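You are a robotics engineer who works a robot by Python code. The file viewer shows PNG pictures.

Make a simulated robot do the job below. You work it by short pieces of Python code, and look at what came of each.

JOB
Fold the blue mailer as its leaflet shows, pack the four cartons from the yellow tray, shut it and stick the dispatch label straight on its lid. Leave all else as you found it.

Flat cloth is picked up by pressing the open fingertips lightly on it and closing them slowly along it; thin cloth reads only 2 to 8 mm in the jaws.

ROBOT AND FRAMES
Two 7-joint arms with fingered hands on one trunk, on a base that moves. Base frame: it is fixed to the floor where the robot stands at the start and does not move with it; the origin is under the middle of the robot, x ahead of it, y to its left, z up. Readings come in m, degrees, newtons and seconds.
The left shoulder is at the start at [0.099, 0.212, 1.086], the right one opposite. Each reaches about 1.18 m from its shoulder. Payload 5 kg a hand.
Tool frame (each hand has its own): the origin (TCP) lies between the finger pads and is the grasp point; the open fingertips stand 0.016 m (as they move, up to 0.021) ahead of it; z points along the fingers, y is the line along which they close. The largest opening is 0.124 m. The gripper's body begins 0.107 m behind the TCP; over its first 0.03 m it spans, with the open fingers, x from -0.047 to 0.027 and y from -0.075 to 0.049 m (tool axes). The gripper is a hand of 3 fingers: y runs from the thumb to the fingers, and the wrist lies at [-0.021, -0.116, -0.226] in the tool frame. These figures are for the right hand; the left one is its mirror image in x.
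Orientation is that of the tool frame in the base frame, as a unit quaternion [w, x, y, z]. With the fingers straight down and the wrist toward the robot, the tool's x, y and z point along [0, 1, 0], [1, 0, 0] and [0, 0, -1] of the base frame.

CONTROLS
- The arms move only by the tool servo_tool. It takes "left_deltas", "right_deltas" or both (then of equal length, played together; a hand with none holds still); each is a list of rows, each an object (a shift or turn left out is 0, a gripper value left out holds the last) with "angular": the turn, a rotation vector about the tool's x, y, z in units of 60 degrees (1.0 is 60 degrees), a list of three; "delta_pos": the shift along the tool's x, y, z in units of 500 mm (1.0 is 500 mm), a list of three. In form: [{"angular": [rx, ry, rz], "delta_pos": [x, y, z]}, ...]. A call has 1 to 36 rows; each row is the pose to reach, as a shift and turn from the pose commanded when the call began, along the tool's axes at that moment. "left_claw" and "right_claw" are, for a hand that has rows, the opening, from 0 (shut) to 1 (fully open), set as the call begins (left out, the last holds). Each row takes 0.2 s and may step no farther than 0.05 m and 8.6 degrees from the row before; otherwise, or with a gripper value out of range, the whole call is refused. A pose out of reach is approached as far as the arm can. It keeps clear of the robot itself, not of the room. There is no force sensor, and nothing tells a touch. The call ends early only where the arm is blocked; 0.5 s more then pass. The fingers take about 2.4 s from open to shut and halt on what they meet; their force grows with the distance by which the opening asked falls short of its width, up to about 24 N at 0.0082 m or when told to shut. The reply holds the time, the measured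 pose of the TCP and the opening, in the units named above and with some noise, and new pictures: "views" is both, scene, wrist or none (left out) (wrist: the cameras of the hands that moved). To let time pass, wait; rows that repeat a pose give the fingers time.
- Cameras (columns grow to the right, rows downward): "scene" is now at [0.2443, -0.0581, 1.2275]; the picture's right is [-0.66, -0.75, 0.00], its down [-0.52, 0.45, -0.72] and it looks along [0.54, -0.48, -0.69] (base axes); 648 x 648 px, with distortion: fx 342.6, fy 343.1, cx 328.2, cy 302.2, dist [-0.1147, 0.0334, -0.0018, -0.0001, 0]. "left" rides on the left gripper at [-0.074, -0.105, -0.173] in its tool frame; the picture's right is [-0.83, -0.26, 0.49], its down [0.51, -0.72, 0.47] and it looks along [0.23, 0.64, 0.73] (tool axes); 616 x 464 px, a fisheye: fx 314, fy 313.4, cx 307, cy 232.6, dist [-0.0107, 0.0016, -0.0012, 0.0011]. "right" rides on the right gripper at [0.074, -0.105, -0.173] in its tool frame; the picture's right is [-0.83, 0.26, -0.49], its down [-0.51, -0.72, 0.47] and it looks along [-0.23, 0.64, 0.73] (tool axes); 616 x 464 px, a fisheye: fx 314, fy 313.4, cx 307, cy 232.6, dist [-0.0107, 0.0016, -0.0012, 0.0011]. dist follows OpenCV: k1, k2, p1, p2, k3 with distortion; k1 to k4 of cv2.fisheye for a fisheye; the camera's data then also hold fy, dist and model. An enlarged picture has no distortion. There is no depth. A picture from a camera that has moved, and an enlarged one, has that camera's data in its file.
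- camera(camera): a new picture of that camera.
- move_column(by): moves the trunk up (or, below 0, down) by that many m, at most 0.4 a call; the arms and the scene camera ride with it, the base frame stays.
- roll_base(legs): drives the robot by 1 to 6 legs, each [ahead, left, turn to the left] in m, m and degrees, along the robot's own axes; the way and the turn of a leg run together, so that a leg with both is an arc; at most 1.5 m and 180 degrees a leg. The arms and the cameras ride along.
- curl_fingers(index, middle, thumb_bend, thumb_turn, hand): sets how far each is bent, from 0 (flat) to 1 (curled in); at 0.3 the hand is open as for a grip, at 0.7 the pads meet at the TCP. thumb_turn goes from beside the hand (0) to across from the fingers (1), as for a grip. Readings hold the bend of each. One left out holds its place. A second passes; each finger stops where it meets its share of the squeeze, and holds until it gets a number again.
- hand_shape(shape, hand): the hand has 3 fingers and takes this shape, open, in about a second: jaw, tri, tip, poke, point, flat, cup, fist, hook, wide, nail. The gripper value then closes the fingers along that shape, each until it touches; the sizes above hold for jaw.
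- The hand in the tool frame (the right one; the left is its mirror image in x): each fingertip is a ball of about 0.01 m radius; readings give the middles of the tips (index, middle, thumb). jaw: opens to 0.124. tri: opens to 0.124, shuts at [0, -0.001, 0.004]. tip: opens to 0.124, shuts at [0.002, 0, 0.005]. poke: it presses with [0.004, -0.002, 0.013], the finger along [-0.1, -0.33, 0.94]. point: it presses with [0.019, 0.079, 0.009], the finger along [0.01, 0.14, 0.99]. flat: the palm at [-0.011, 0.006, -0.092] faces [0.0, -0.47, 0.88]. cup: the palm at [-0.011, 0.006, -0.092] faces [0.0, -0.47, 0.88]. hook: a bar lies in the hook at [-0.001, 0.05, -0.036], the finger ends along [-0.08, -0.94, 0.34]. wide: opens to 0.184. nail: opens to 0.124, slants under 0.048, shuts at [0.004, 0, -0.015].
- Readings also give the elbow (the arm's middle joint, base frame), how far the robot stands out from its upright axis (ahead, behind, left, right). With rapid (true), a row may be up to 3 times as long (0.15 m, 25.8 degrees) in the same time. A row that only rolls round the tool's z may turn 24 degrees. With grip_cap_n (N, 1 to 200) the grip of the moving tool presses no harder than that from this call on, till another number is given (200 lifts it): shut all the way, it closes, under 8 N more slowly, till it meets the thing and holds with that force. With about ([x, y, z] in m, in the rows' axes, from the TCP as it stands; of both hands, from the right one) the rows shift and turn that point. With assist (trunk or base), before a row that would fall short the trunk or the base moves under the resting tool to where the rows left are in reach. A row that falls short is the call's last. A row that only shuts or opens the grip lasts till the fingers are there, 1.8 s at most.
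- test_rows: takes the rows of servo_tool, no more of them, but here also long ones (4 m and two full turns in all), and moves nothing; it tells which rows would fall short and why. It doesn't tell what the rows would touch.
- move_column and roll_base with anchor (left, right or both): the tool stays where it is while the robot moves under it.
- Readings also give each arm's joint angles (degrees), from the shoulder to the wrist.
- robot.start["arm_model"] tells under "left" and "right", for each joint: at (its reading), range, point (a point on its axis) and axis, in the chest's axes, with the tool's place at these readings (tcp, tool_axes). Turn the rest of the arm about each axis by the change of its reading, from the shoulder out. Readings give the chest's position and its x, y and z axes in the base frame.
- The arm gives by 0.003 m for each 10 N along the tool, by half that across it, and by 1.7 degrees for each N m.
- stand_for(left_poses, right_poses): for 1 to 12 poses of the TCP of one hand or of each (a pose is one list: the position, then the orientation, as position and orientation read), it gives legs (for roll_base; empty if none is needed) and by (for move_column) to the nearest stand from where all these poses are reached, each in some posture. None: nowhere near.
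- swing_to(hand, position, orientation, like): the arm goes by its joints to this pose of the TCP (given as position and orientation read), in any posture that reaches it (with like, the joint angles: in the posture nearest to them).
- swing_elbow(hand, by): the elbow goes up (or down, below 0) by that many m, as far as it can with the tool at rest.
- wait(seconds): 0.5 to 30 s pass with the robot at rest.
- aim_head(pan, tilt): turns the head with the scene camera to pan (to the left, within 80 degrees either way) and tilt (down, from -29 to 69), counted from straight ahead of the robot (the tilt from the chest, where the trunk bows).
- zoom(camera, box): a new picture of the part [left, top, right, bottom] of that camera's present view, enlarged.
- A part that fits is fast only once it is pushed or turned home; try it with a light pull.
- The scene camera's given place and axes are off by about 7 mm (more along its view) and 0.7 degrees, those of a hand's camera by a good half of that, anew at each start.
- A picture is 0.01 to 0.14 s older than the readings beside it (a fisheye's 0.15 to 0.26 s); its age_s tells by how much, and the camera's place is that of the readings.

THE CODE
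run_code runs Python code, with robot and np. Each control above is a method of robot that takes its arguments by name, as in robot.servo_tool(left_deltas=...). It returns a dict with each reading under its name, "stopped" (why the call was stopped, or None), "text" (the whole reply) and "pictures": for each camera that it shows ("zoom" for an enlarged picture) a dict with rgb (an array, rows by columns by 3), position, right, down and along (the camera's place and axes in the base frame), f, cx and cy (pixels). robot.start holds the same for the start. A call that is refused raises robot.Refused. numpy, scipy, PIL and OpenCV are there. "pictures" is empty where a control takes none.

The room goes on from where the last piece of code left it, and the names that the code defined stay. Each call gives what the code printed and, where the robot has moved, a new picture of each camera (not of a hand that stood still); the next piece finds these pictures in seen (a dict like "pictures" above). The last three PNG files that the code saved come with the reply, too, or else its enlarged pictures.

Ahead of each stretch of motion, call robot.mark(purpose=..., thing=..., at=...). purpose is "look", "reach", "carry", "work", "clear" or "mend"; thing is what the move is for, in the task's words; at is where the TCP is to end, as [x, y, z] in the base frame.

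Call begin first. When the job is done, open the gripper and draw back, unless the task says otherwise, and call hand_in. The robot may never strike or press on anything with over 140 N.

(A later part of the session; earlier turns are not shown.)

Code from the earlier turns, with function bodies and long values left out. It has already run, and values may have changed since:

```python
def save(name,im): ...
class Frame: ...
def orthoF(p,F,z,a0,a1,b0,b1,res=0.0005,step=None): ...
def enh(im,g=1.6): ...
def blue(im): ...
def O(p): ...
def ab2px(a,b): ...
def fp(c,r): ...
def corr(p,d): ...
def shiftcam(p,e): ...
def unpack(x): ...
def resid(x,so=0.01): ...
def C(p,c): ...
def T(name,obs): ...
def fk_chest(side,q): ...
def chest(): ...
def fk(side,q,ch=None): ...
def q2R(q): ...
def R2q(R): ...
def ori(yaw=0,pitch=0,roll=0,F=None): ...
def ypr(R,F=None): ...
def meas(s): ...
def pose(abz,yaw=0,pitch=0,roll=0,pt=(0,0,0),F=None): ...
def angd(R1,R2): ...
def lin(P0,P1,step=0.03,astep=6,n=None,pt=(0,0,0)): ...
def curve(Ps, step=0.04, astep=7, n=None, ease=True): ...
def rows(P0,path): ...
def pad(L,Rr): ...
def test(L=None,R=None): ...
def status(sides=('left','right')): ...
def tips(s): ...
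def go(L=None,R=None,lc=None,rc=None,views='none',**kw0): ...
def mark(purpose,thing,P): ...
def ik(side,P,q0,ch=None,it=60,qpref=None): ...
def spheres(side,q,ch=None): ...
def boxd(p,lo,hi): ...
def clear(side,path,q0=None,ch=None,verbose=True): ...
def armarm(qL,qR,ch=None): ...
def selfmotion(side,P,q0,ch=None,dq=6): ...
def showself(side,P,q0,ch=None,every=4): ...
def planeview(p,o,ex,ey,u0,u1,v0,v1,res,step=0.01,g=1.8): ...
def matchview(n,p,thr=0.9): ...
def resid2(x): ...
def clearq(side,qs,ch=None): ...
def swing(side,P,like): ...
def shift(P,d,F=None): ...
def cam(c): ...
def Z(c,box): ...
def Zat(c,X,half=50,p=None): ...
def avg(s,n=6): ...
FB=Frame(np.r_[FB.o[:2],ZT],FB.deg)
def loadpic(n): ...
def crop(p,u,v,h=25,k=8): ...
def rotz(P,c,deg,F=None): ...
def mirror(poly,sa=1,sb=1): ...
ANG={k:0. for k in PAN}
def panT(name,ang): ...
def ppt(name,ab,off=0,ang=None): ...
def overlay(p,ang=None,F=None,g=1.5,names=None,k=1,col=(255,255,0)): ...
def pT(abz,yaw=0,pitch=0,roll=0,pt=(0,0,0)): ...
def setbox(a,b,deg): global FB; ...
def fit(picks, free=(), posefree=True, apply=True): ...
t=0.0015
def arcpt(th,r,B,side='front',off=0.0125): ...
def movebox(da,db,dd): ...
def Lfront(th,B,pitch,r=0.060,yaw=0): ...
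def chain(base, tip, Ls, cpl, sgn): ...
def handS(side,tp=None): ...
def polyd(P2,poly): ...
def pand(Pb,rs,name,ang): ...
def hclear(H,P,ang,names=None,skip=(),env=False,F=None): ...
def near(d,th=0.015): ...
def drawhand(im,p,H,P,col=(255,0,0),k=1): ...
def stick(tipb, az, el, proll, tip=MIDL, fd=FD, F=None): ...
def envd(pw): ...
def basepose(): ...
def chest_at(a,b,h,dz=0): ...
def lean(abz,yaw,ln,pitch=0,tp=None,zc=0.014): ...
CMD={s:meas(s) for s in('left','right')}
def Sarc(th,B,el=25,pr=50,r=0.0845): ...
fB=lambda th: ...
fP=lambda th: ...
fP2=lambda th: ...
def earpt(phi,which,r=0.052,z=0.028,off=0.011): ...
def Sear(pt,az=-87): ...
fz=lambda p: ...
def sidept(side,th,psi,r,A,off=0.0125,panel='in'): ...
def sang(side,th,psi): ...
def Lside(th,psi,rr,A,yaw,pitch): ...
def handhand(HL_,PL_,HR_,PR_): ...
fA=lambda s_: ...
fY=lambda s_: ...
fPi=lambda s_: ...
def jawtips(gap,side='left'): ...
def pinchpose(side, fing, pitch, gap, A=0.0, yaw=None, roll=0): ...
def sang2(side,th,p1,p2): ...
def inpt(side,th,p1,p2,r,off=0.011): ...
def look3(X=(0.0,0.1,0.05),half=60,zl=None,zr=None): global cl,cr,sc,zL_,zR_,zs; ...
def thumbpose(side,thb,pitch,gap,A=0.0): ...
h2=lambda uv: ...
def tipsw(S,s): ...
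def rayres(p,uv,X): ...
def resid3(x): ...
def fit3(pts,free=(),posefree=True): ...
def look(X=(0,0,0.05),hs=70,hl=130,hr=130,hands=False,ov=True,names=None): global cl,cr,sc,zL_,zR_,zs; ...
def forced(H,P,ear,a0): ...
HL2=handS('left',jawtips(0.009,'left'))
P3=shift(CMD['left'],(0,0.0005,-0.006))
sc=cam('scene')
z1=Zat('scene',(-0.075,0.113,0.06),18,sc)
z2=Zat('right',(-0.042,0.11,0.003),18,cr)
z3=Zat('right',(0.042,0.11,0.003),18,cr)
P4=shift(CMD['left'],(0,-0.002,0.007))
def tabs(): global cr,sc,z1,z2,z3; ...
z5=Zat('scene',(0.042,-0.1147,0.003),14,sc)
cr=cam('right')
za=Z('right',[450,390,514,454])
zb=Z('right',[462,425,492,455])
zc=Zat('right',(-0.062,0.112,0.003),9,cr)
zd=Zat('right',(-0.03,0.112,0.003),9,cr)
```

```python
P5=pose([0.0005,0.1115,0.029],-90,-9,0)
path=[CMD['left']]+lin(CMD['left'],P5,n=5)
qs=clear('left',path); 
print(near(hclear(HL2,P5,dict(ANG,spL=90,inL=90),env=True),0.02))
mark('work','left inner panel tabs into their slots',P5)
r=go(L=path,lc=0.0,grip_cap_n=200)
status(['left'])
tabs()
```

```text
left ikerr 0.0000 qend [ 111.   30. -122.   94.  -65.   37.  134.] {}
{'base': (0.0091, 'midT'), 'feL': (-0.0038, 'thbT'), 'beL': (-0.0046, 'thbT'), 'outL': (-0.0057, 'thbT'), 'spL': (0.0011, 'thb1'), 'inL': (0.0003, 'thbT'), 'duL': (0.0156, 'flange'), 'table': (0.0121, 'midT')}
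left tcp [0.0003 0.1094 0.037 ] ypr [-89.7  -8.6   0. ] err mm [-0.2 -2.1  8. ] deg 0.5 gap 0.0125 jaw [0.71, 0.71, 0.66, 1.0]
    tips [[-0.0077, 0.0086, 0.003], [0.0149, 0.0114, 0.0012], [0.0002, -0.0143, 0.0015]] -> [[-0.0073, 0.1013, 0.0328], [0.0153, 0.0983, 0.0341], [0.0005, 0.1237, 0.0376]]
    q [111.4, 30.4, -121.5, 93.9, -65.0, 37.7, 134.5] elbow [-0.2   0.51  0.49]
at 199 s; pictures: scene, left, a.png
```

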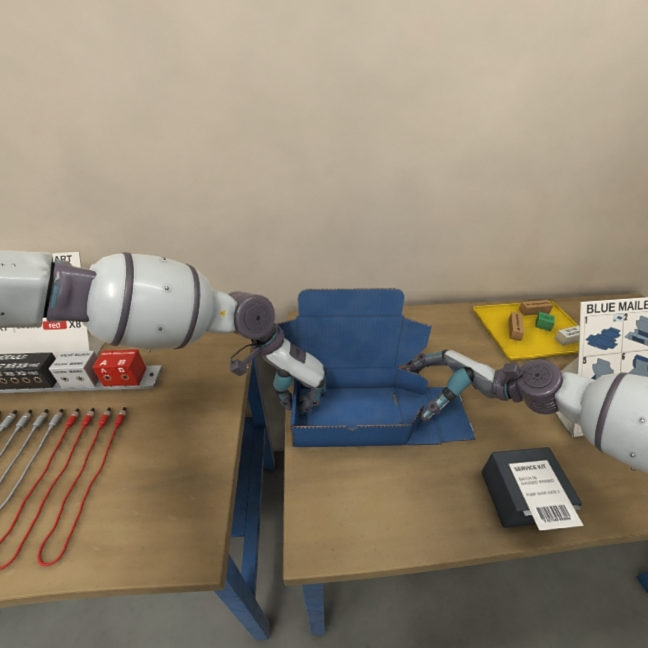

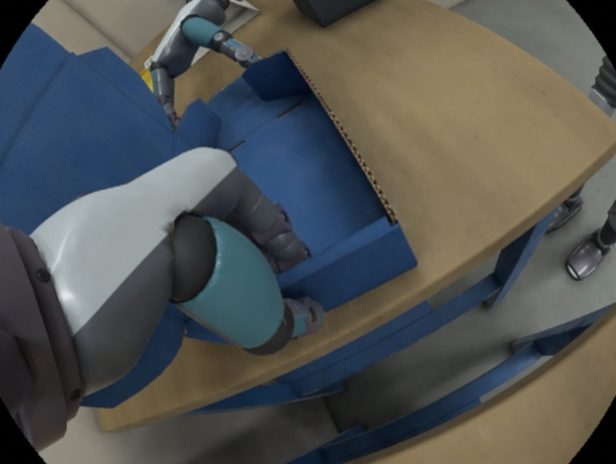

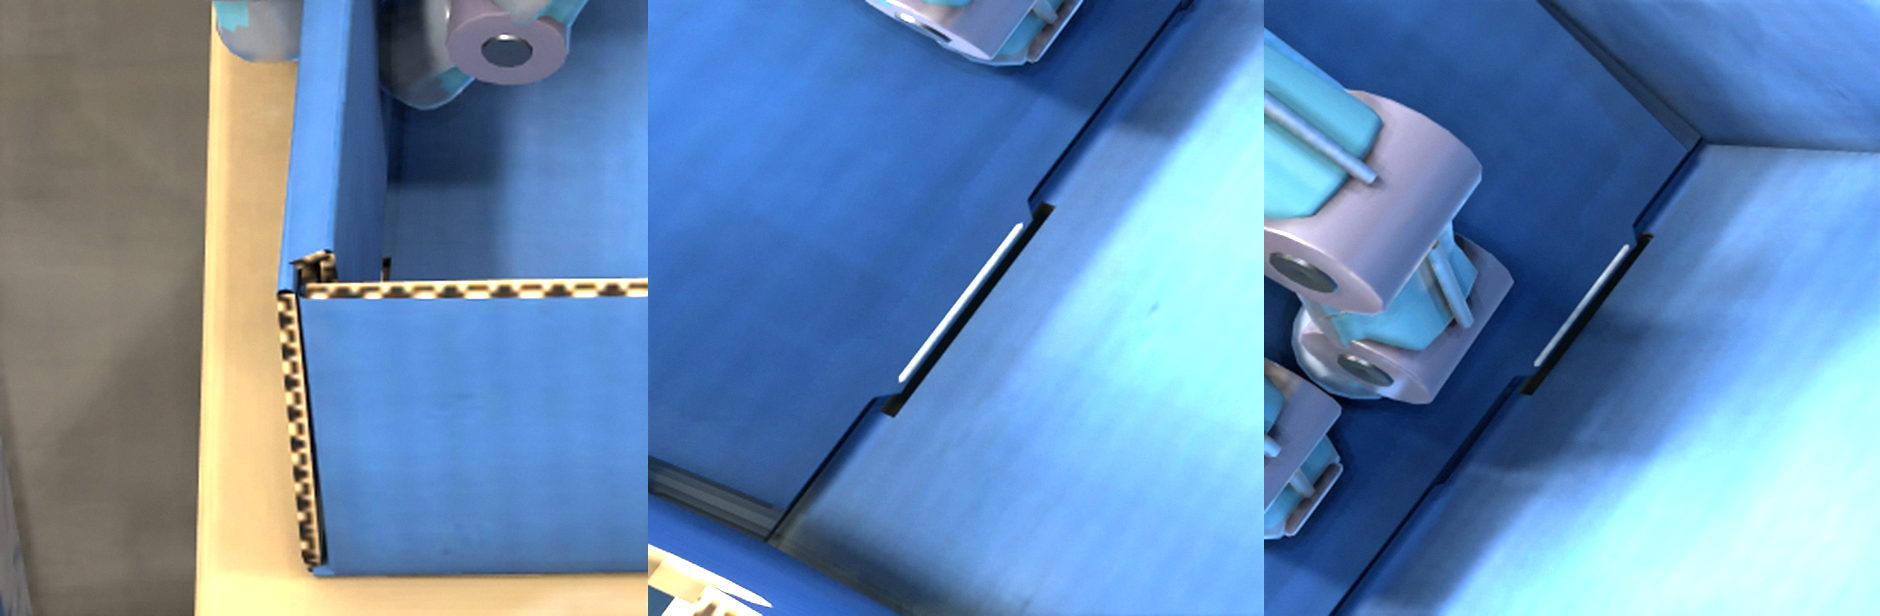

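```python
P6=pose([0.0005,0.1105,0.0385],-90,-7,0); P7=pose([0.0005,0.1115,0.042],-90,-3,0)
mark('work','left side wall: test that the tabs hold',P7)
r=go(L=lin(CMD['left'],P6,n=1)+lin(P6,P7,n=2),lc=0.019/0.124)
status(['left'])
tabs()
```

```text
left tcp [0.0008 0.1101 0.0413] ypr [-90.   -2.9   0.1] err mm [ 0.3 -1.4 -0.7] deg 0.2 gap 0.0174 jaw [0.65, 0.64, 0.64, 1.0]
    tips [[-0.0082, 0.0171, 0.0047], [0.0152, 0.0185, 0.0045], [0.0002, -0.02, 0.0031]] -> [[-0.0074, 0.0933, 0.0357], [0.016, 0.0918, 0.0359], [0.001, 0.1302, 0.0392]]
    q [108.5, 34.1, -117.6, 94.5, -61.7, 36.9, 128.5] elbow [-0.21  0.53  0.47]
at 201 s; pictures: scene, left, a.png
```

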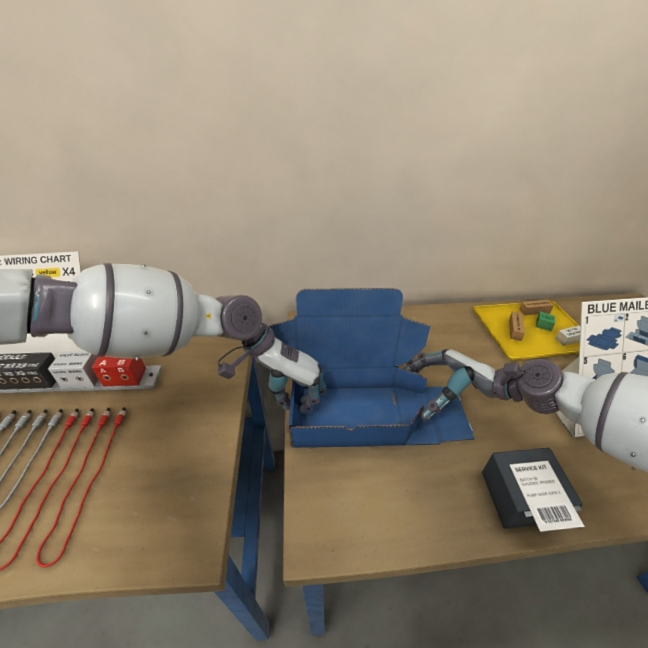

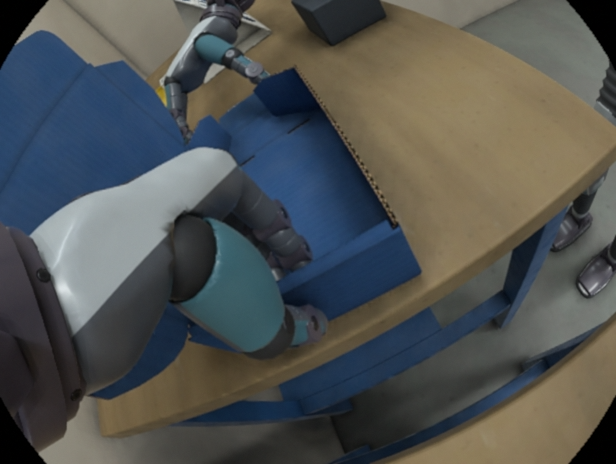

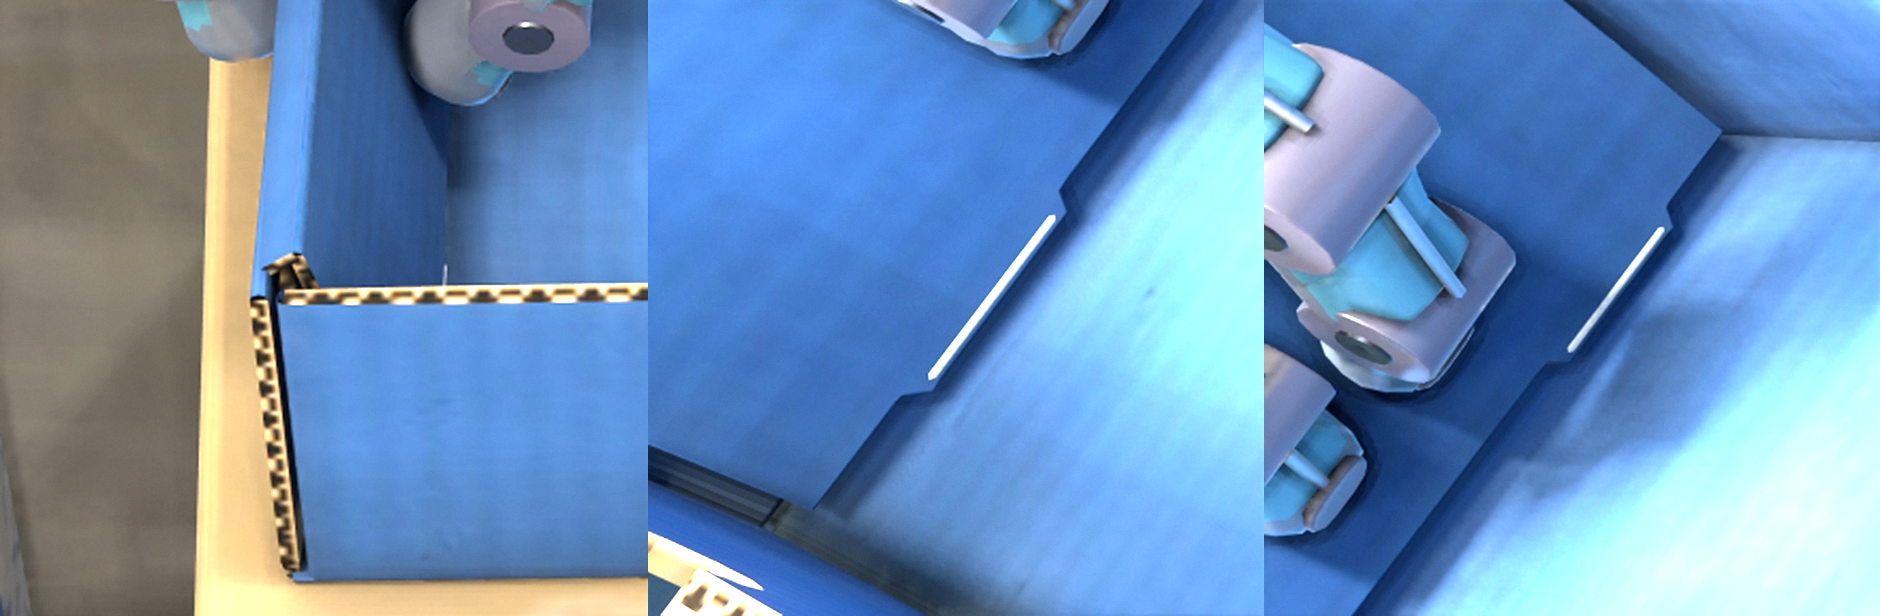

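```python
P8=pose([0.0005,0.1125,0.038],-90,0,0)
mark('work','left inner panel of the mailer',P8)
r=go(L=lin(CMD['left'],P8,n=3),lc=0.0,grip_cap_n=18)
status()
sc=cam('scene'); cl=cam('left'); cr=cam('right')
z1=Zat('scene',(0,0.07,0.05),50,sc); z2=Zat('scene',(0,-0.12,0.05),55,sc); z3=Zat('scene',(0.07,0,0.2),90,sc)
z4=Zat('left',(-0.06,0.0,0.04),100,cl); z5=Zat('right',(-0.02,0.0,0.04),130,cr)
save('a.png',np.hstack([enh(z1['rgb'],1.7),enh(z2['rgb'],1.7)]))
save('b.png',np.hstack([enh(z4['rgb'],2),enh(z5['rgb'],2)]))
save('c.png',enh(z3['rgb'],1.5))
for s_ in('left','right'): print([ (j['range']) for j in robot.start['arm_model'][s_]['joints']] if 'joints' in robot.start['arm_model'][s_] else robot.start['arm_model'][s_])
```

```text
left tcp [-0.0005  0.1114  0.0407] ypr [-89.9  -0.1   0.1] err mm [-1.  -1.1  2.7] deg 0.2 gap 0.0116 jaw [0.7, 0.69, 0.66, 1.0]
    tips [[-0.0075, 0.0116, 0.004], [0.0155, 0.0126, 0.0036], [-0.0002, -0.012, 0.0014]] -> [[-0.008, 0.0998, 0.0367], [0.015, 0.0988, 0.0371], [-0.0007, 0.1234, 0.0393]]
    q [106.3, 35.6, -115.5, 94.2, -59.8, 36.7, 125.1] elbow [-0.22  0.54  0.46]
right tcp [ 0.0187 -0.1593  0.054 ] ypr [ 4.3  0.  55.7] err mm [ 0.4 -0.4  1. ] deg 0.4 gap 0.1007 wide [0.41, 0.42, 0.33, 0.98]
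    tips [[0.0082, 0.0554, 0.0054], [-0.016, 0.0533, 0.0054], [-0.0002, -0.0677, 0.0035]] -> [[0.0732, -0.1461, 0.0577], [0.0722, -0.1599, 0.0377], [-0.049, -0.1615, 0.0519]]
    q [56.0, 66.8, -65.0, 99.6, 128.7, -17.9, -0.6] elbow [-0.44 -0.57  0.32]
{'at': [119.89, 13.37, -45.02, 91.95, 43.85, -115.17, 50.23], 'range': [[-66.0, 170.0], [-23.0, 147.0], [-147.0, 147.0], [2.0, 144.0], [-164.0, 164.0], [-115.0, 115.0], [-172.0, 172.0]], 'point': [[0.02, 0.1279, 0.0], [0.02, 0.2117, 0.0], [0.1411, 0.2449, 0.0696], [0.416, 0.2976, 0.2569], [0.4122, 0.2068, 0.3708], [0.3404, -0.0021, 0.5743], [0.3931, -0.0021, 0.5583]], 'axis': [[0.0, -1.0, 0.0], [-0.4983, 0.0, 0.867], [-0.8435, -0.2312, -0.4848], [0.4941, -0.6877, -0.5318], [0.2391, 0.6956, -0.6774], [-0.2227, -0.6398, -0.7356], [-0.9571, -0.0001, 0.2899]], 'slides': [False, False, False, False, False, False, False], 'tcp': [0.567, -0.0235, 0.4605], 'tool_axes': [[-0.0002, 1.0, -0.0001], [0.8075, 0.0002, 0.5899], [0.5899, 0.0, -0.8075]]}
{'at': [18.15, 72.33, 78.74, 123.01, 93.69, -114.2, 17.18], 'range': [[-66.0, 170.0], [-23.0, 147.0], [-147.0, 147.0], [2.0, 144.0], [-164.0, 164.0], [-115.0, 115.0], [-172.0, 172.0]], 'point': [[0.02, -0.128, 0.0], [0.02, -0.2117, 0.0], [0.0336, -0.3485, -0.0414], [0.0614, -0.6783, -0.1039], [0.0424, -0.6747, 0.0406], [0.0004, -0.5938, 0.3267], [0.053, -0.5938, 0.3108]], 'axis': [[0.0, -1.0, 0.0], [-0.9502, 0.0, -0.3115], [0.0945, -0.9528, -0.2884], [-0.9899, -0.0593, -0.1288], [-0.1401, 0.2695, 0.9528], [0.0855, -0.9554, 0.2828], [0.9572, -0.0001, -0.2896]], 'slides': [False, False, False, False, False, False, False], 'tcp': [0.2269, -0.5724, 0.213], 'tool_axes': [[0.0001, 1.0, 0.0], [0.8073, 0.0, 0.5901], [0.5901, -0.0001, -0.8073]]}
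at 202 s; pictures: scene, left, a.png, b.png, c.png
```

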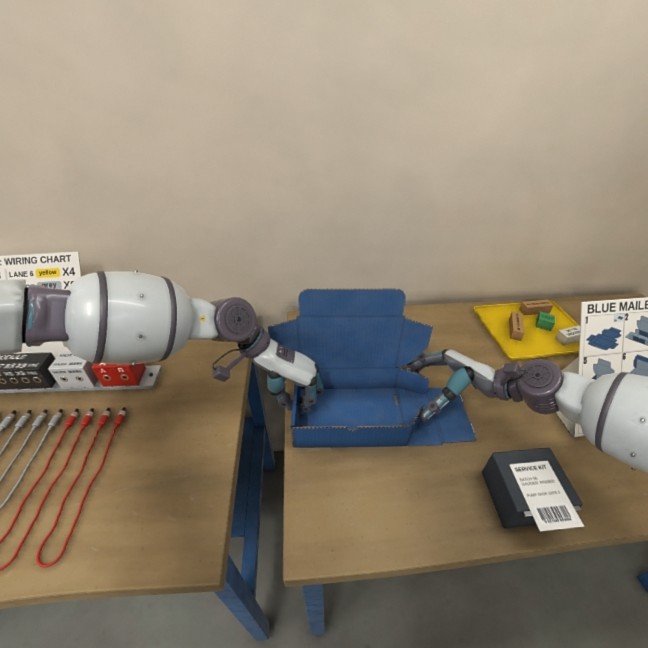

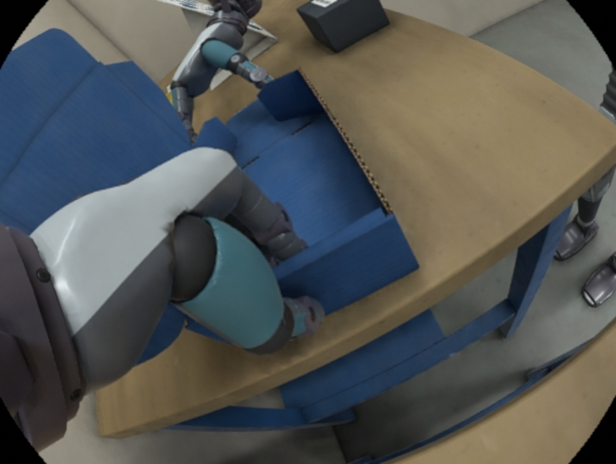

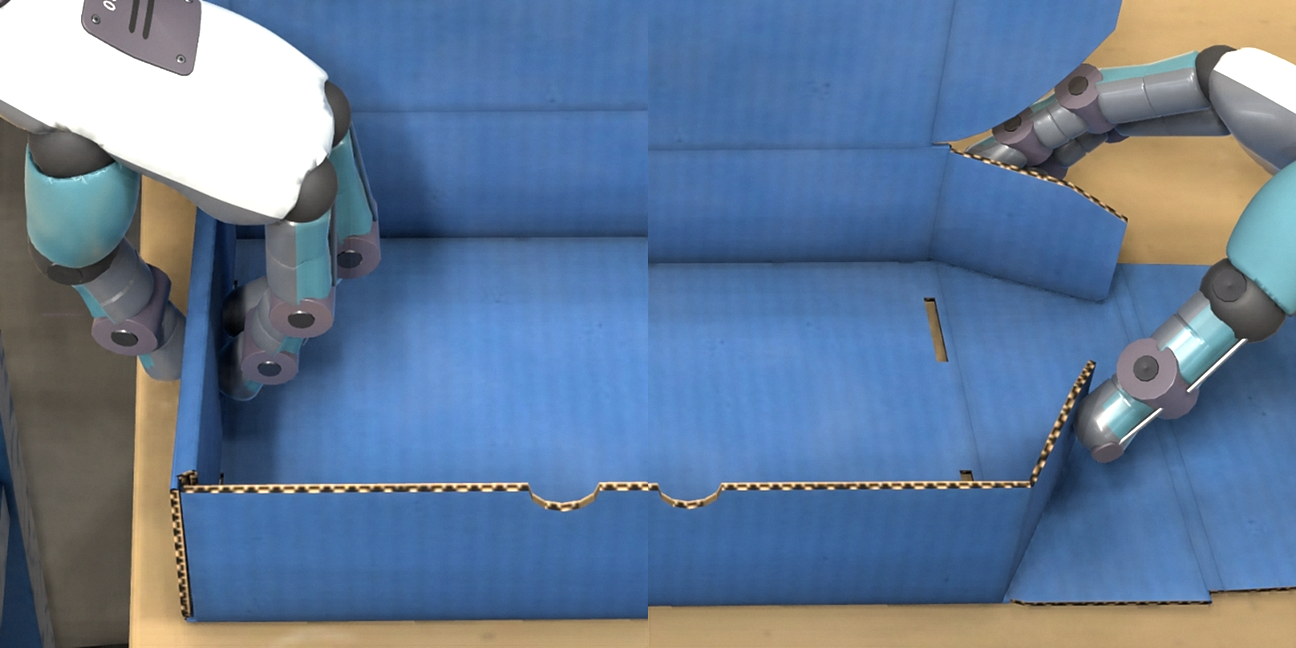

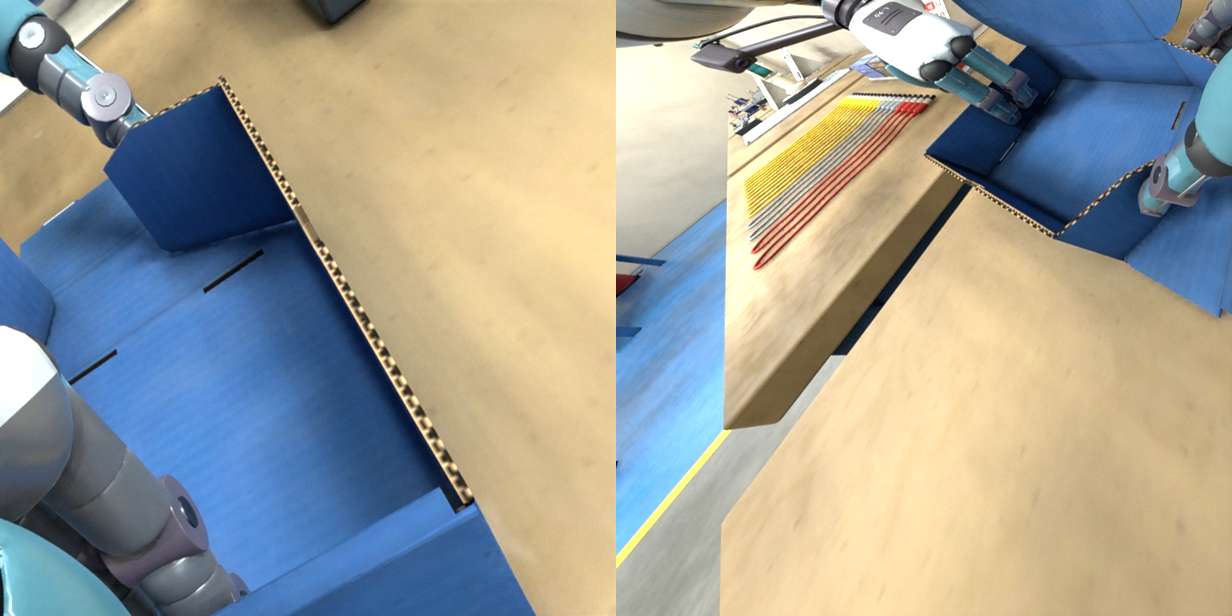

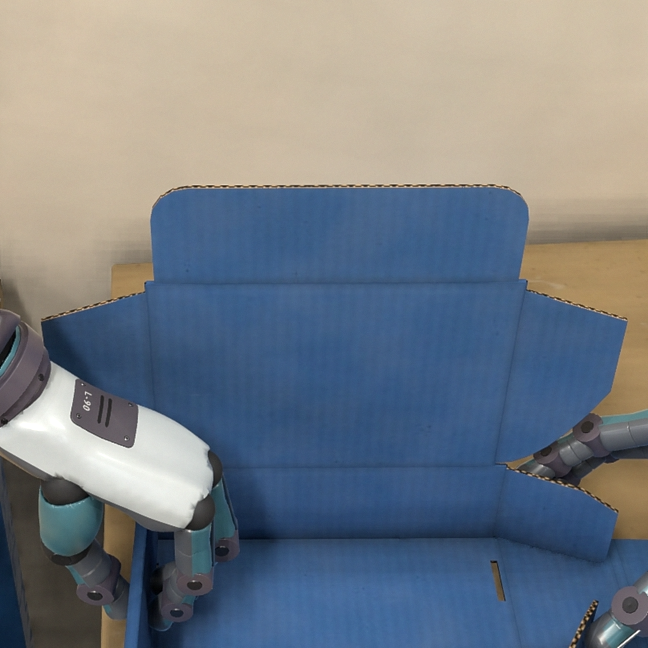

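```python
picks=[(z2,'base',(.058,-.1147),t,(929.5-648,298)),(z2,'base',(.026,-.1147),t,(942-648,361)),(z2,'base',(-.026,-.1147),t,(966-648,471)),
(z4,'base',(-.058,-.1147),t,(263,252)),(z4,'base',(-.026,-.1147),t,(204,291)),(z4,'base',(.026,-.1147),t,(116,351)),
(z1,'front',(-.1525,.118),0,(182,489)),(z2,'front',(-.1525,-.118),0,(1032-648,485)),(z4,'front',(-.1525,.118),0,(469,503)),(z4,'front',(-.1525,-.118),0,(221,78)),(z5,'front',(-.1525,.118),0,(927-616,155)),(z5,'front',(-.1525,-.118),0,(1055-616,237)),
(z2,'feR',(-.135,-.1925),0,(1092-648,362)),(z2,'beR',(.135,-.1925),0,(1126-648,220)),(z2,'back',(.1525,-.118),0,(950-648,146)),
(z3,'duL',(.278,.173),0,(41,319)),(z3,'duR',(.278,-.173),0,(627,319)),(z2,'outR',(-.08,-.1945),0,(1210-648,602))]
s=fit(picks,free=('front','back','lid','feR','beR'))
ANG.update(outL=89.5,spL=68,inL=112)
status(); tabs()
```

```text
pose [-0.0168  0.1358 -4.2015] {'front': 89.1, 'back': 91.9, 'lid': -1.0, 'feR': 57.8, 'beR': 19.3} res mm [0.7 1.  0.9 1.4 1.7 1.1 1.8 1.7 1.  1.5 2.  2.1 1.4 0.3 0.1 1.1 0.2 1.4]
left tcp [-0.0009  0.1169  0.0407] ypr [-87.9  -0.1   0.1] err mm [-0.9 -1.1  2.7] deg 0.2 gap 0.0116 jaw [0.7, 0.69, 0.66, 1.0]
    tips [[-0.0075, 0.0116, 0.004], [0.0155, 0.0126, 0.0036], [-0.0002, -0.012, 0.0014]] -> [[-0.0079, 0.1051, 0.0367], [0.0151, 0.1049, 0.0371], [-0.0015, 0.1289, 0.0393]]
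    q [106.3, 35.6, -115.5, 94.2, -59.8, 36.7, 125.1] elbow [-0.24  0.54  0.46]
right tcp [ 0.0279 -0.1529  0.054 ] ypr [ 6.3  0.  55.7] err mm [ 0.4 -0.4  1. ] deg 0.4 gap 0.1007 wide [0.41, 0.42, 0.33, 0.98]
    tips [[0.0082, 0.0554, 0.0054], [-0.016, 0.0533, 0.0054], [-0.0002, -0.0677, 0.0035]] -> [[0.082, -0.1378, 0.0577], [0.0814, -0.1516, 0.0377], [-0.0397, -0.1576, 0.0519]]
    q [56.0, 66.8, -65.0, 99.6, 128.7, -17.9, -0.6] elbow [-0.41 -0.58  0.32]
at 202 s; pictures: a.png
```

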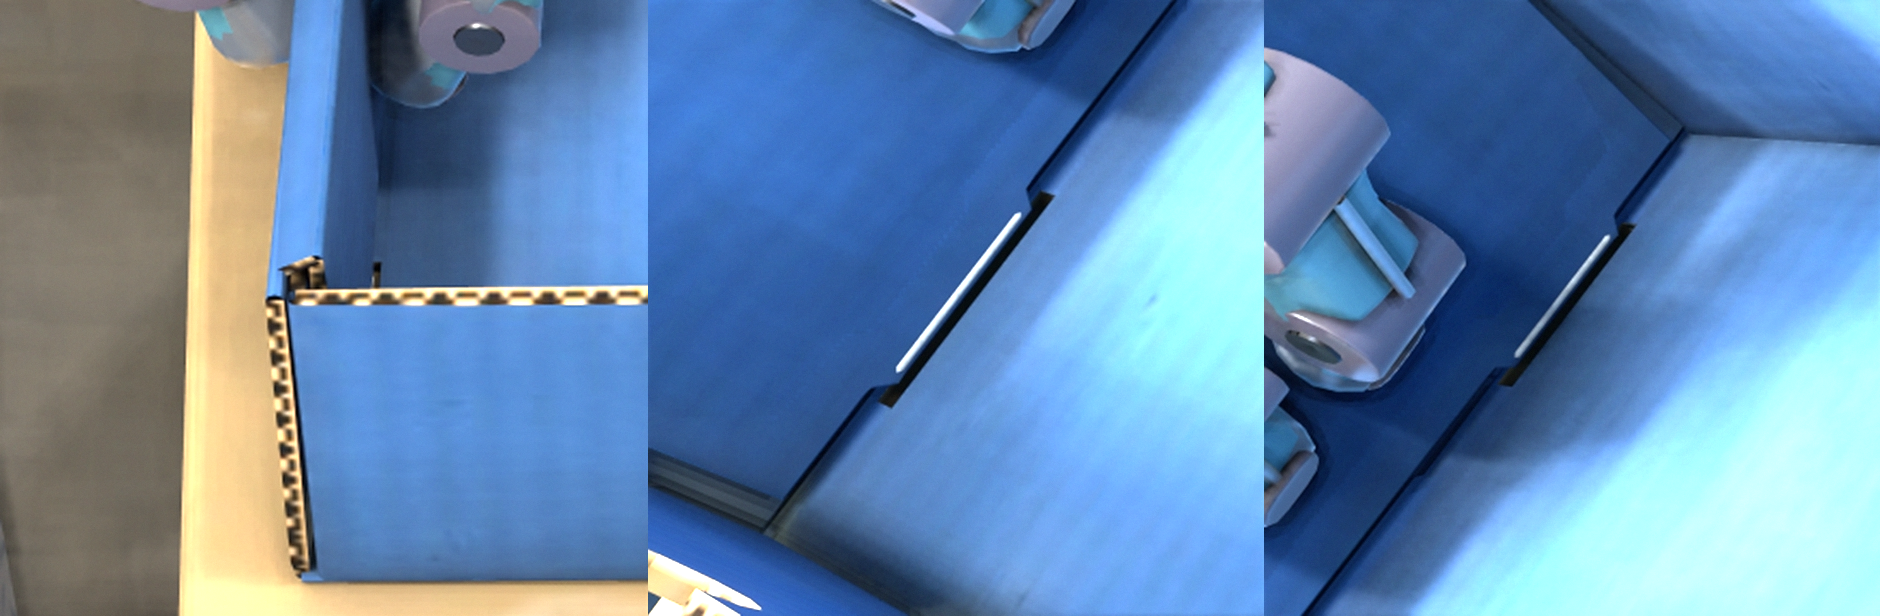

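```python
tpE=np.array([[0.008,0.0317,0.0052],[-0.016,0.0317,0.005],[0,-0.044,0.0035]]); HE=handS('right',tpE); ptE=np.array([0.0,-0.0062,0.004])
def phi_of(A,B,off=0.0115):
    a=0.079-abs(A); b=-B-0.118
    return np.degrees(np.arctan2(a,b)+np.arcsin(off/np.hypot(a,b))),np.sqrt(a*a+b*b-off*off)
E=[pose([0,-0.150,0.047],1,0,54,pt=ptE),pose([0,-0.125,0.045],-2,0,50,pt=ptE),pose([0,-0.100,0.044],-4,0,46,pt=ptE)]
for P in E:
    tp=FB.l(tpE@P[1].T+P[0]); ph=[phi_of(*x[:2]) for x in tp]
    a=dict(ANG,feR=ph[2][0],beR=ph[0][0])
    print(tp.round(3).tolist(),np.round(ph,3).tolist()); print('   ',near(hclear(HE,P,a,env=True,skip=('thbT','idxT')),0.02))
path=lin(CMD['right'],E[0],n=4)+curve(E,step=0.012)
qs=clear('right',path); print(len(path))
```

```text
[[0.038, -0.144, 0.053], [0.038, -0.158, 0.033], [-0.038, -0.151, 0.047]] [[71.785, 0.047], [57.323, 0.056], [63.832, 0.052]]
    {'feR': (0.0063, 'thb2'), 'beR': (0.0066, 'idx2')}
[[0.038, -0.12, 0.05], [0.038, -0.136, 0.032], [-0.038, -0.124, 0.045]] [[103.131, 0.039], [81.484, 0.044], [97.656, 0.04]]
    {'feR': (0.006, 'thb2'), 'beR': (0.0035, 'idx2'), 'outR': (0.0196, 'midT'), 'duR': (0.0133, 'idx1')}
[[0.038, -0.096, 0.049], [0.037, -0.113, 0.032], [-0.038, -0.098, 0.044]] [[132.522, 0.045], [112.593, 0.041], [130.653, 0.045]]
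    {'base': (0.0193, 'midT'), 'back': (0.0118, 'idx1'), 'lid': (0.0148, 'idx1'), 'feR': (0.0029, 'thb2'), 'beR': (-0.0002, 'idx2'), 'duR': (0.0088, 'idx1')}
right ikerr 0.0002 qend [ 118.   57. -146.  113.  143.   22.    8.] {'table': (np.float64(0.066), 'back', 2), 'printer': (np.float64(0.027), 'arm0.00', 3)}
9
at 202 s; pictures: none, as the robot has not moved
```

```python
print(np.array(qs).round(0))
for (y0,p0,r0),(y1,p1,r1) in [((5,0,54),(3,0,50)),((3,0,50),(0,0,40)),((3,0,45),(0,0,30)),((3,-8,54),(0,-10,50)),((3,5,54),(0,8,50)),((3,0,58),(0,0,60))]:
    E=[pose([0,-0.150,0.047],y0,p0,r0,pt=ptE),pose([0,-0.104,0.044],y1,p1,r1,pt=ptE)]
    path=lin(CMD['right'],E[0],n=4)+lin(E[0],E[1],n=5)
    qs=np.array(clear('right',path)); print((y1,p1,r1),qs[:,5].round(0),qs[:,4].round(0),qs[:,0].round(0))
    P=E[1]; tp=FB.l(tpE@P[1].T+P[0]); ph=[phi_of(*x[:2]) for x in tp]; a=dict(ANG,feR=ph[2][0],beR=ph[0][0])
    print('   ',tp.round(3).tolist(),np.round(ph,3)[:,0].round(0),near(hclear(HE,P,a,env=True,skip=('thbT','idxT')),0.012))
```

```text
[[  56.   68.  -67.  101.  127.  -15.    2.]
 [  58.   69.  -70.  103.  125.  -12.    5.]
 [  60.   70.  -73.  104.  122.   -9.    9.]
 [  65.   71.  -79.  106.  118.   -6.   13.]
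 [  84.   70. -103.  107.  110.    1.   26.]
 [ 104.   66. -128.  109.  122.   10.   20.]
 [ 112.   63. -137.  111.  132.   15.   14.]
 [ 116.   59. -142.  112.  138.   19.   10.]
 [ 118.   57. -146.  113.  143.   22.    8.]]
right ikerr 0.0002 qend [ 106.   63. -130.  108.  114.    9.   27.] {'table': (np.float64(0.066), 'back', 2), 'printer': (np.float64(0.033), 'arm0.00', 3)}
(3, 0, 50) [-16. -15. -14. -13. -11.  -8.  -5.   5.   9.] [128. 127. 126. 124. 119. 113. 105. 104. 114.] [ 56.  57.  57.  58.  62.  68.  77.  99. 106.]
    [[0.038, -0.096, 0.049], [0.038, -0.112, 0.031], [-0.038, -0.106, 0.044]] [132. 115. 121.] {'back': (0.0073, 'mid1'), 'feR': (0.0049, 'thb2'), 'beR': (-0.0007, 'idx2'), 'duR': (0.0054, 'idx1')}
right ikerr 0.0002 qend [ 66.  67. -77. 113.  42. -24.  83.] {'table': (np.float64(0.068), 'back', 0), 'printer': (np.float64(0.042), 'arm0.00', 2)}
(0, 0, 40) [-15. -13. -10.  -7.  -6. -11. -16. -20. -24.] [125. 121. 114. 105.  72.  59.  52.  47.  42.] [58. 62. 67. 74. 81. 73. 69. 67. 66.]
    [[0.038, -0.097, 0.048], [0.038, -0.116, 0.033], [-0.038, -0.104, 0.044]] [131. 110. 124.] {'back': (0.0095, 'mid1'), 'lid': (0.0119, 'idx1'), 'feR': (0.0033, 'thb2'), 'beR': (-0.0013, 'idx2'), 'duR': (0.0068, 'idx1')}
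right ikerr 0.0001 qend [ 73.  66. -82. 116.  38. -35.  84.] {'table': (np.float64(0.07), 'back', 0), 'printer': (np.float64(0.046), 'arm0.00', 0)}
(0, 0, 30) [-14. -11.  -8.  -9. -15. -20. -25. -30. -35.] [122. 113.  96.  71.  57.  50.  45.  41.  38.] [61. 68. 78. 81. 76. 74. 73. 73. 73.]
    [[0.038, -0.096, 0.047], [0.038, -0.117, 0.035], [-0.038, -0.104, 0.044]] [132. 107. 124.] {'back': (0.0082, 'mid1'), 'lid': (0.0086, 'idx1'), 'feR': (0.0021, 'thb2'), 'beR': (-0.0034, 'idx2'), 'duR': (-0.0004, 'mid1')}
right ikerr 0.0001 qend [ 81.  67. -94. 108.  73. -14.  69.] {'table': (np.float64(0.063), 'back', 4), 'printer': (np.float64(0.044), 'arm0.00', 0)}
(0, -10, 50) [-17. -16. -15. -15. -14. -13. -12. -12. -14.] [126. 123. 119. 115. 108. 100.  91.  81.  73.] [59. 62. 65. 69. 73. 77. 80. 81. 81.]
    [[0.038, -0.098, 0.043], [0.035, -0.114, 0.025], [-0.037, -0.104, 0.051]] [131. 111. 123.] {'back': (0.007, 'idx1'), 'feR': (0.0051, 'thb2'), 'beR': (-0.0004, 'idx2'), 'duR': (0.0047, 'idx1')}
right ikerr 0.0002 qend [  87.   67. -109.  111.  133.   12.   -3.] {'table': (np.float64(0.067), 'back', 0), 'printer': (np.float64(0.017), 'arm0.00', 4)}
(0, 8, 50) [-15. -13. -10.  -8.  -4.   0.   5.   9.  12.] [129. 128. 128. 127. 124. 122. 123. 128. 133.] [55. 54. 53. 52. 57. 66. 76. 83. 87.]
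    [[0.037, -0.098, 0.055], [0.039, -0.114, 0.037], [-0.037, -0.104, 0.039]] [130. 113. 123.] {'back': (0.0102, 'mid2'), 'feR': (0.0039, 'thb2'), 'beR': (0.0003, 'idx2'), 'duR': (0.0099, 'mid1')}
right ikerr 0.0002 qend [ 58.  67. -74. 106. 128.  -3.   5.] {'table': (np.float64(0.054), 'back', 8), 'printer': (np.float64(0.004), 'arm0.00', 8)}
(0, 0, 60) [-16. -15. -14. -13. -11.  -9.  -7.  -5.  -3.] [130. 130. 131. 132. 131. 130. 129. 128. 128.] [54. 53. 52. 51. 52. 53. 54. 56. 58.]
    [[0.038, -0.099, 0.05], [0.038, -0.111, 0.03], [-0.038, -0.104, 0.044]] [130. 116. 124.] {'back': (0.0102, 'mid2'), 'feR': (0.0052, 'thb2'), 'beR': (0.0005, 'idx2'), 'duR': (0.0093, 'idx1'), 'printer': (0.0089, 'wrist')}
at 202 s; pictures: none, as the robot has not moved
```

```python
E=[pose([0,-0.150,0.047],3,-9,53,pt=ptE),pose([0,-0.102,0.046],-3,-12,48,pt=ptE)]
path=lin(CMD['right'],E[0],n=4)+lin(E[0],E[1],n=5)
qs=np.array(clear('right',path)); print(qs[:,5].round(0),qs[:,4].round(0),qs[:,0].round(0))
P=E[1]; tp=FB.l(tpE@P[1].T+P[0]); ph=[phi_of(*x[:2]) for x in tp]; a=dict(ANG,feR=ph[2][0],beR=ph[0][0])
print('   ',tp.round(3).tolist(),np.round(ph,3)[:,0].round(0),near(hclear(HE,P,a,env=True,skip=('thbT','idxT')),0.012))
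assert np.abs(qs[:,5]).min()>9
mark('work','right ears of the mailer',E[1])
r=go(R=path,rc=0.525)
status()
ANG.update(feR=125,beR=125)
look((0,-0.06,0.05),70,130,170)
```

```text
right ikerr 0.0001 qend [ 79.  67. -92. 109.  63. -19.  80.] {'table': (np.float64(0.064), 'back', 3), 'printer': (np.float64(0.046), 'arm0.00', 0)}
[-17. -16. -16. -16. -14. -13. -14. -16. -19.] [125. 121. 116. 111. 102.  91.  80.  70.  63.] [59. 63. 67. 71. 76. 80. 81. 81. 79.]
    [[0.038, -0.098, 0.043], [0.034, -0.114, 0.026], [-0.037, -0.1, 0.054]] [131. 110. 127.] {'back': (0.0073, 'idx1'), 'feR': (0.0046, 'thb2'), 'beR': (-0.0003, 'idx2'), 'duR': (0.0046, 'idx1')}
left tcp [-0.0004  0.1183  0.0394] ypr [-88.1  -0.2   0.1] err mm [-0.4  0.3  1.4] deg 0.3 gap 0.0117 jaw [0.71, 0.68, 0.66, 1.0]
    tips [[-0.0084, 0.0082, 0.0036], [0.0155, 0.0145, 0.0033], [0.0012, -0.0135, 0.0023]] -> [[-0.0085, 0.1099, 0.0358], [0.0156, 0.1044, 0.0361], [0.0004, 0.1319, 0.0372]]
    q [106.5, 35.7, -115.5, 94.3, -59.8, 36.8, 125.0] elbow [-0.24  0.54  0.46]
right tcp [ 0.0062 -0.1061  0.0493] ypr [ -2.7 -12.   48.1] err mm [-0.2 -0.8  2. ] deg 0.3 gap 0.0966 wide [0.43, 0.43, 0.35, 0.98]
    tips [[0.0087, 0.0504, 0.0051], [-0.0143, 0.0507, 0.0046], [-0.0001, -0.0639, 0.004]] -> [[0.0566, -0.0989, 0.0418], [0.0526, -0.1144, 0.0253], [-0.0566, -0.1001, 0.0599]]
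    q [82.3, 67.1, -94.9, 109.6, 63.7, -17.9, 80.9] elbow [-0.36 -0.58  0.38]
at 204 s; pictures: scene, right, a.png
```

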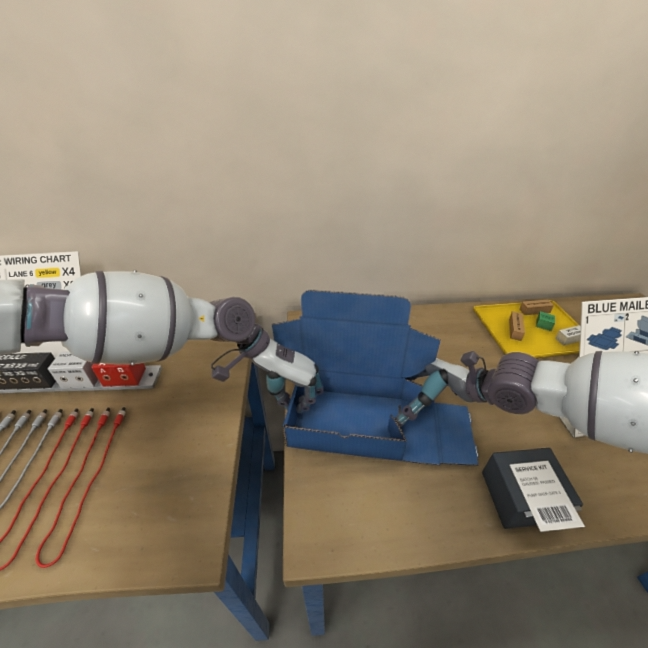

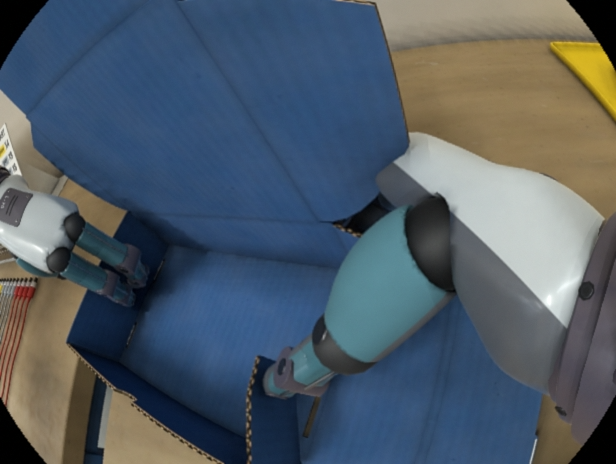

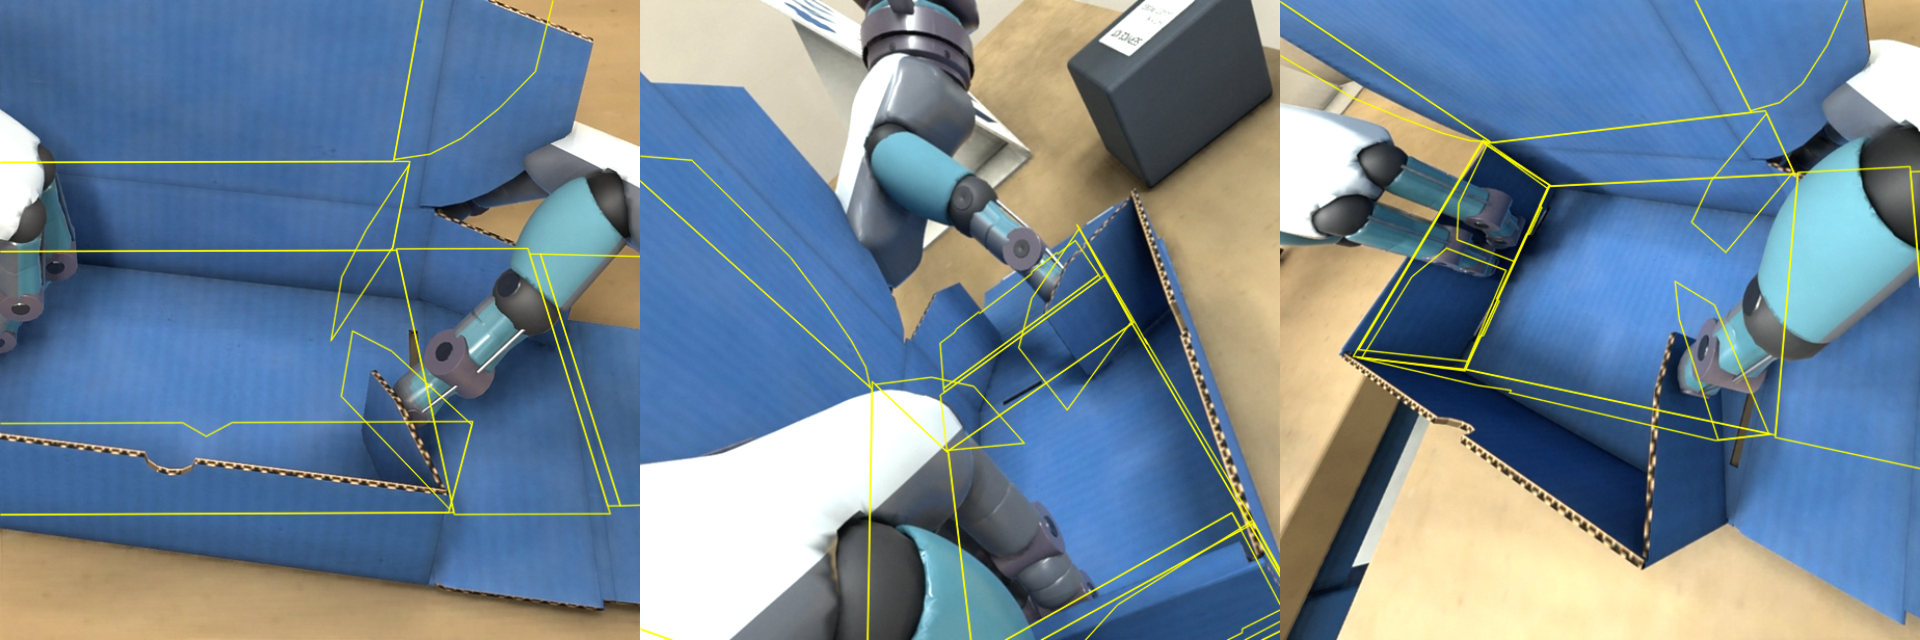

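```python
z1=Zat('scene',(-0.01,0.07,0.05),55,sc); z2=Zat('scene',(-0.03,-0.12,0.05),55,sc); z3=Zat('scene',(0.06,0,0.2),95,sc)
z4=Zat('left',(-0.04,-0.03,0.04),110,cl); z5=Zat('right',(-0.04,0.0,0.04),160,cr)
save('a.png',np.hstack([enh(z1['rgb'],1.7),enh(z2['rgb'],1.7)]))
save('b.png',np.hstack([enh(z4['rgb'],2),enh(z5['rgb'],2)]))
save('c.png',enh(z3['rgb'],1.5))
```

```text
at 204 s; pictures: a.png, b.png, c.png
```

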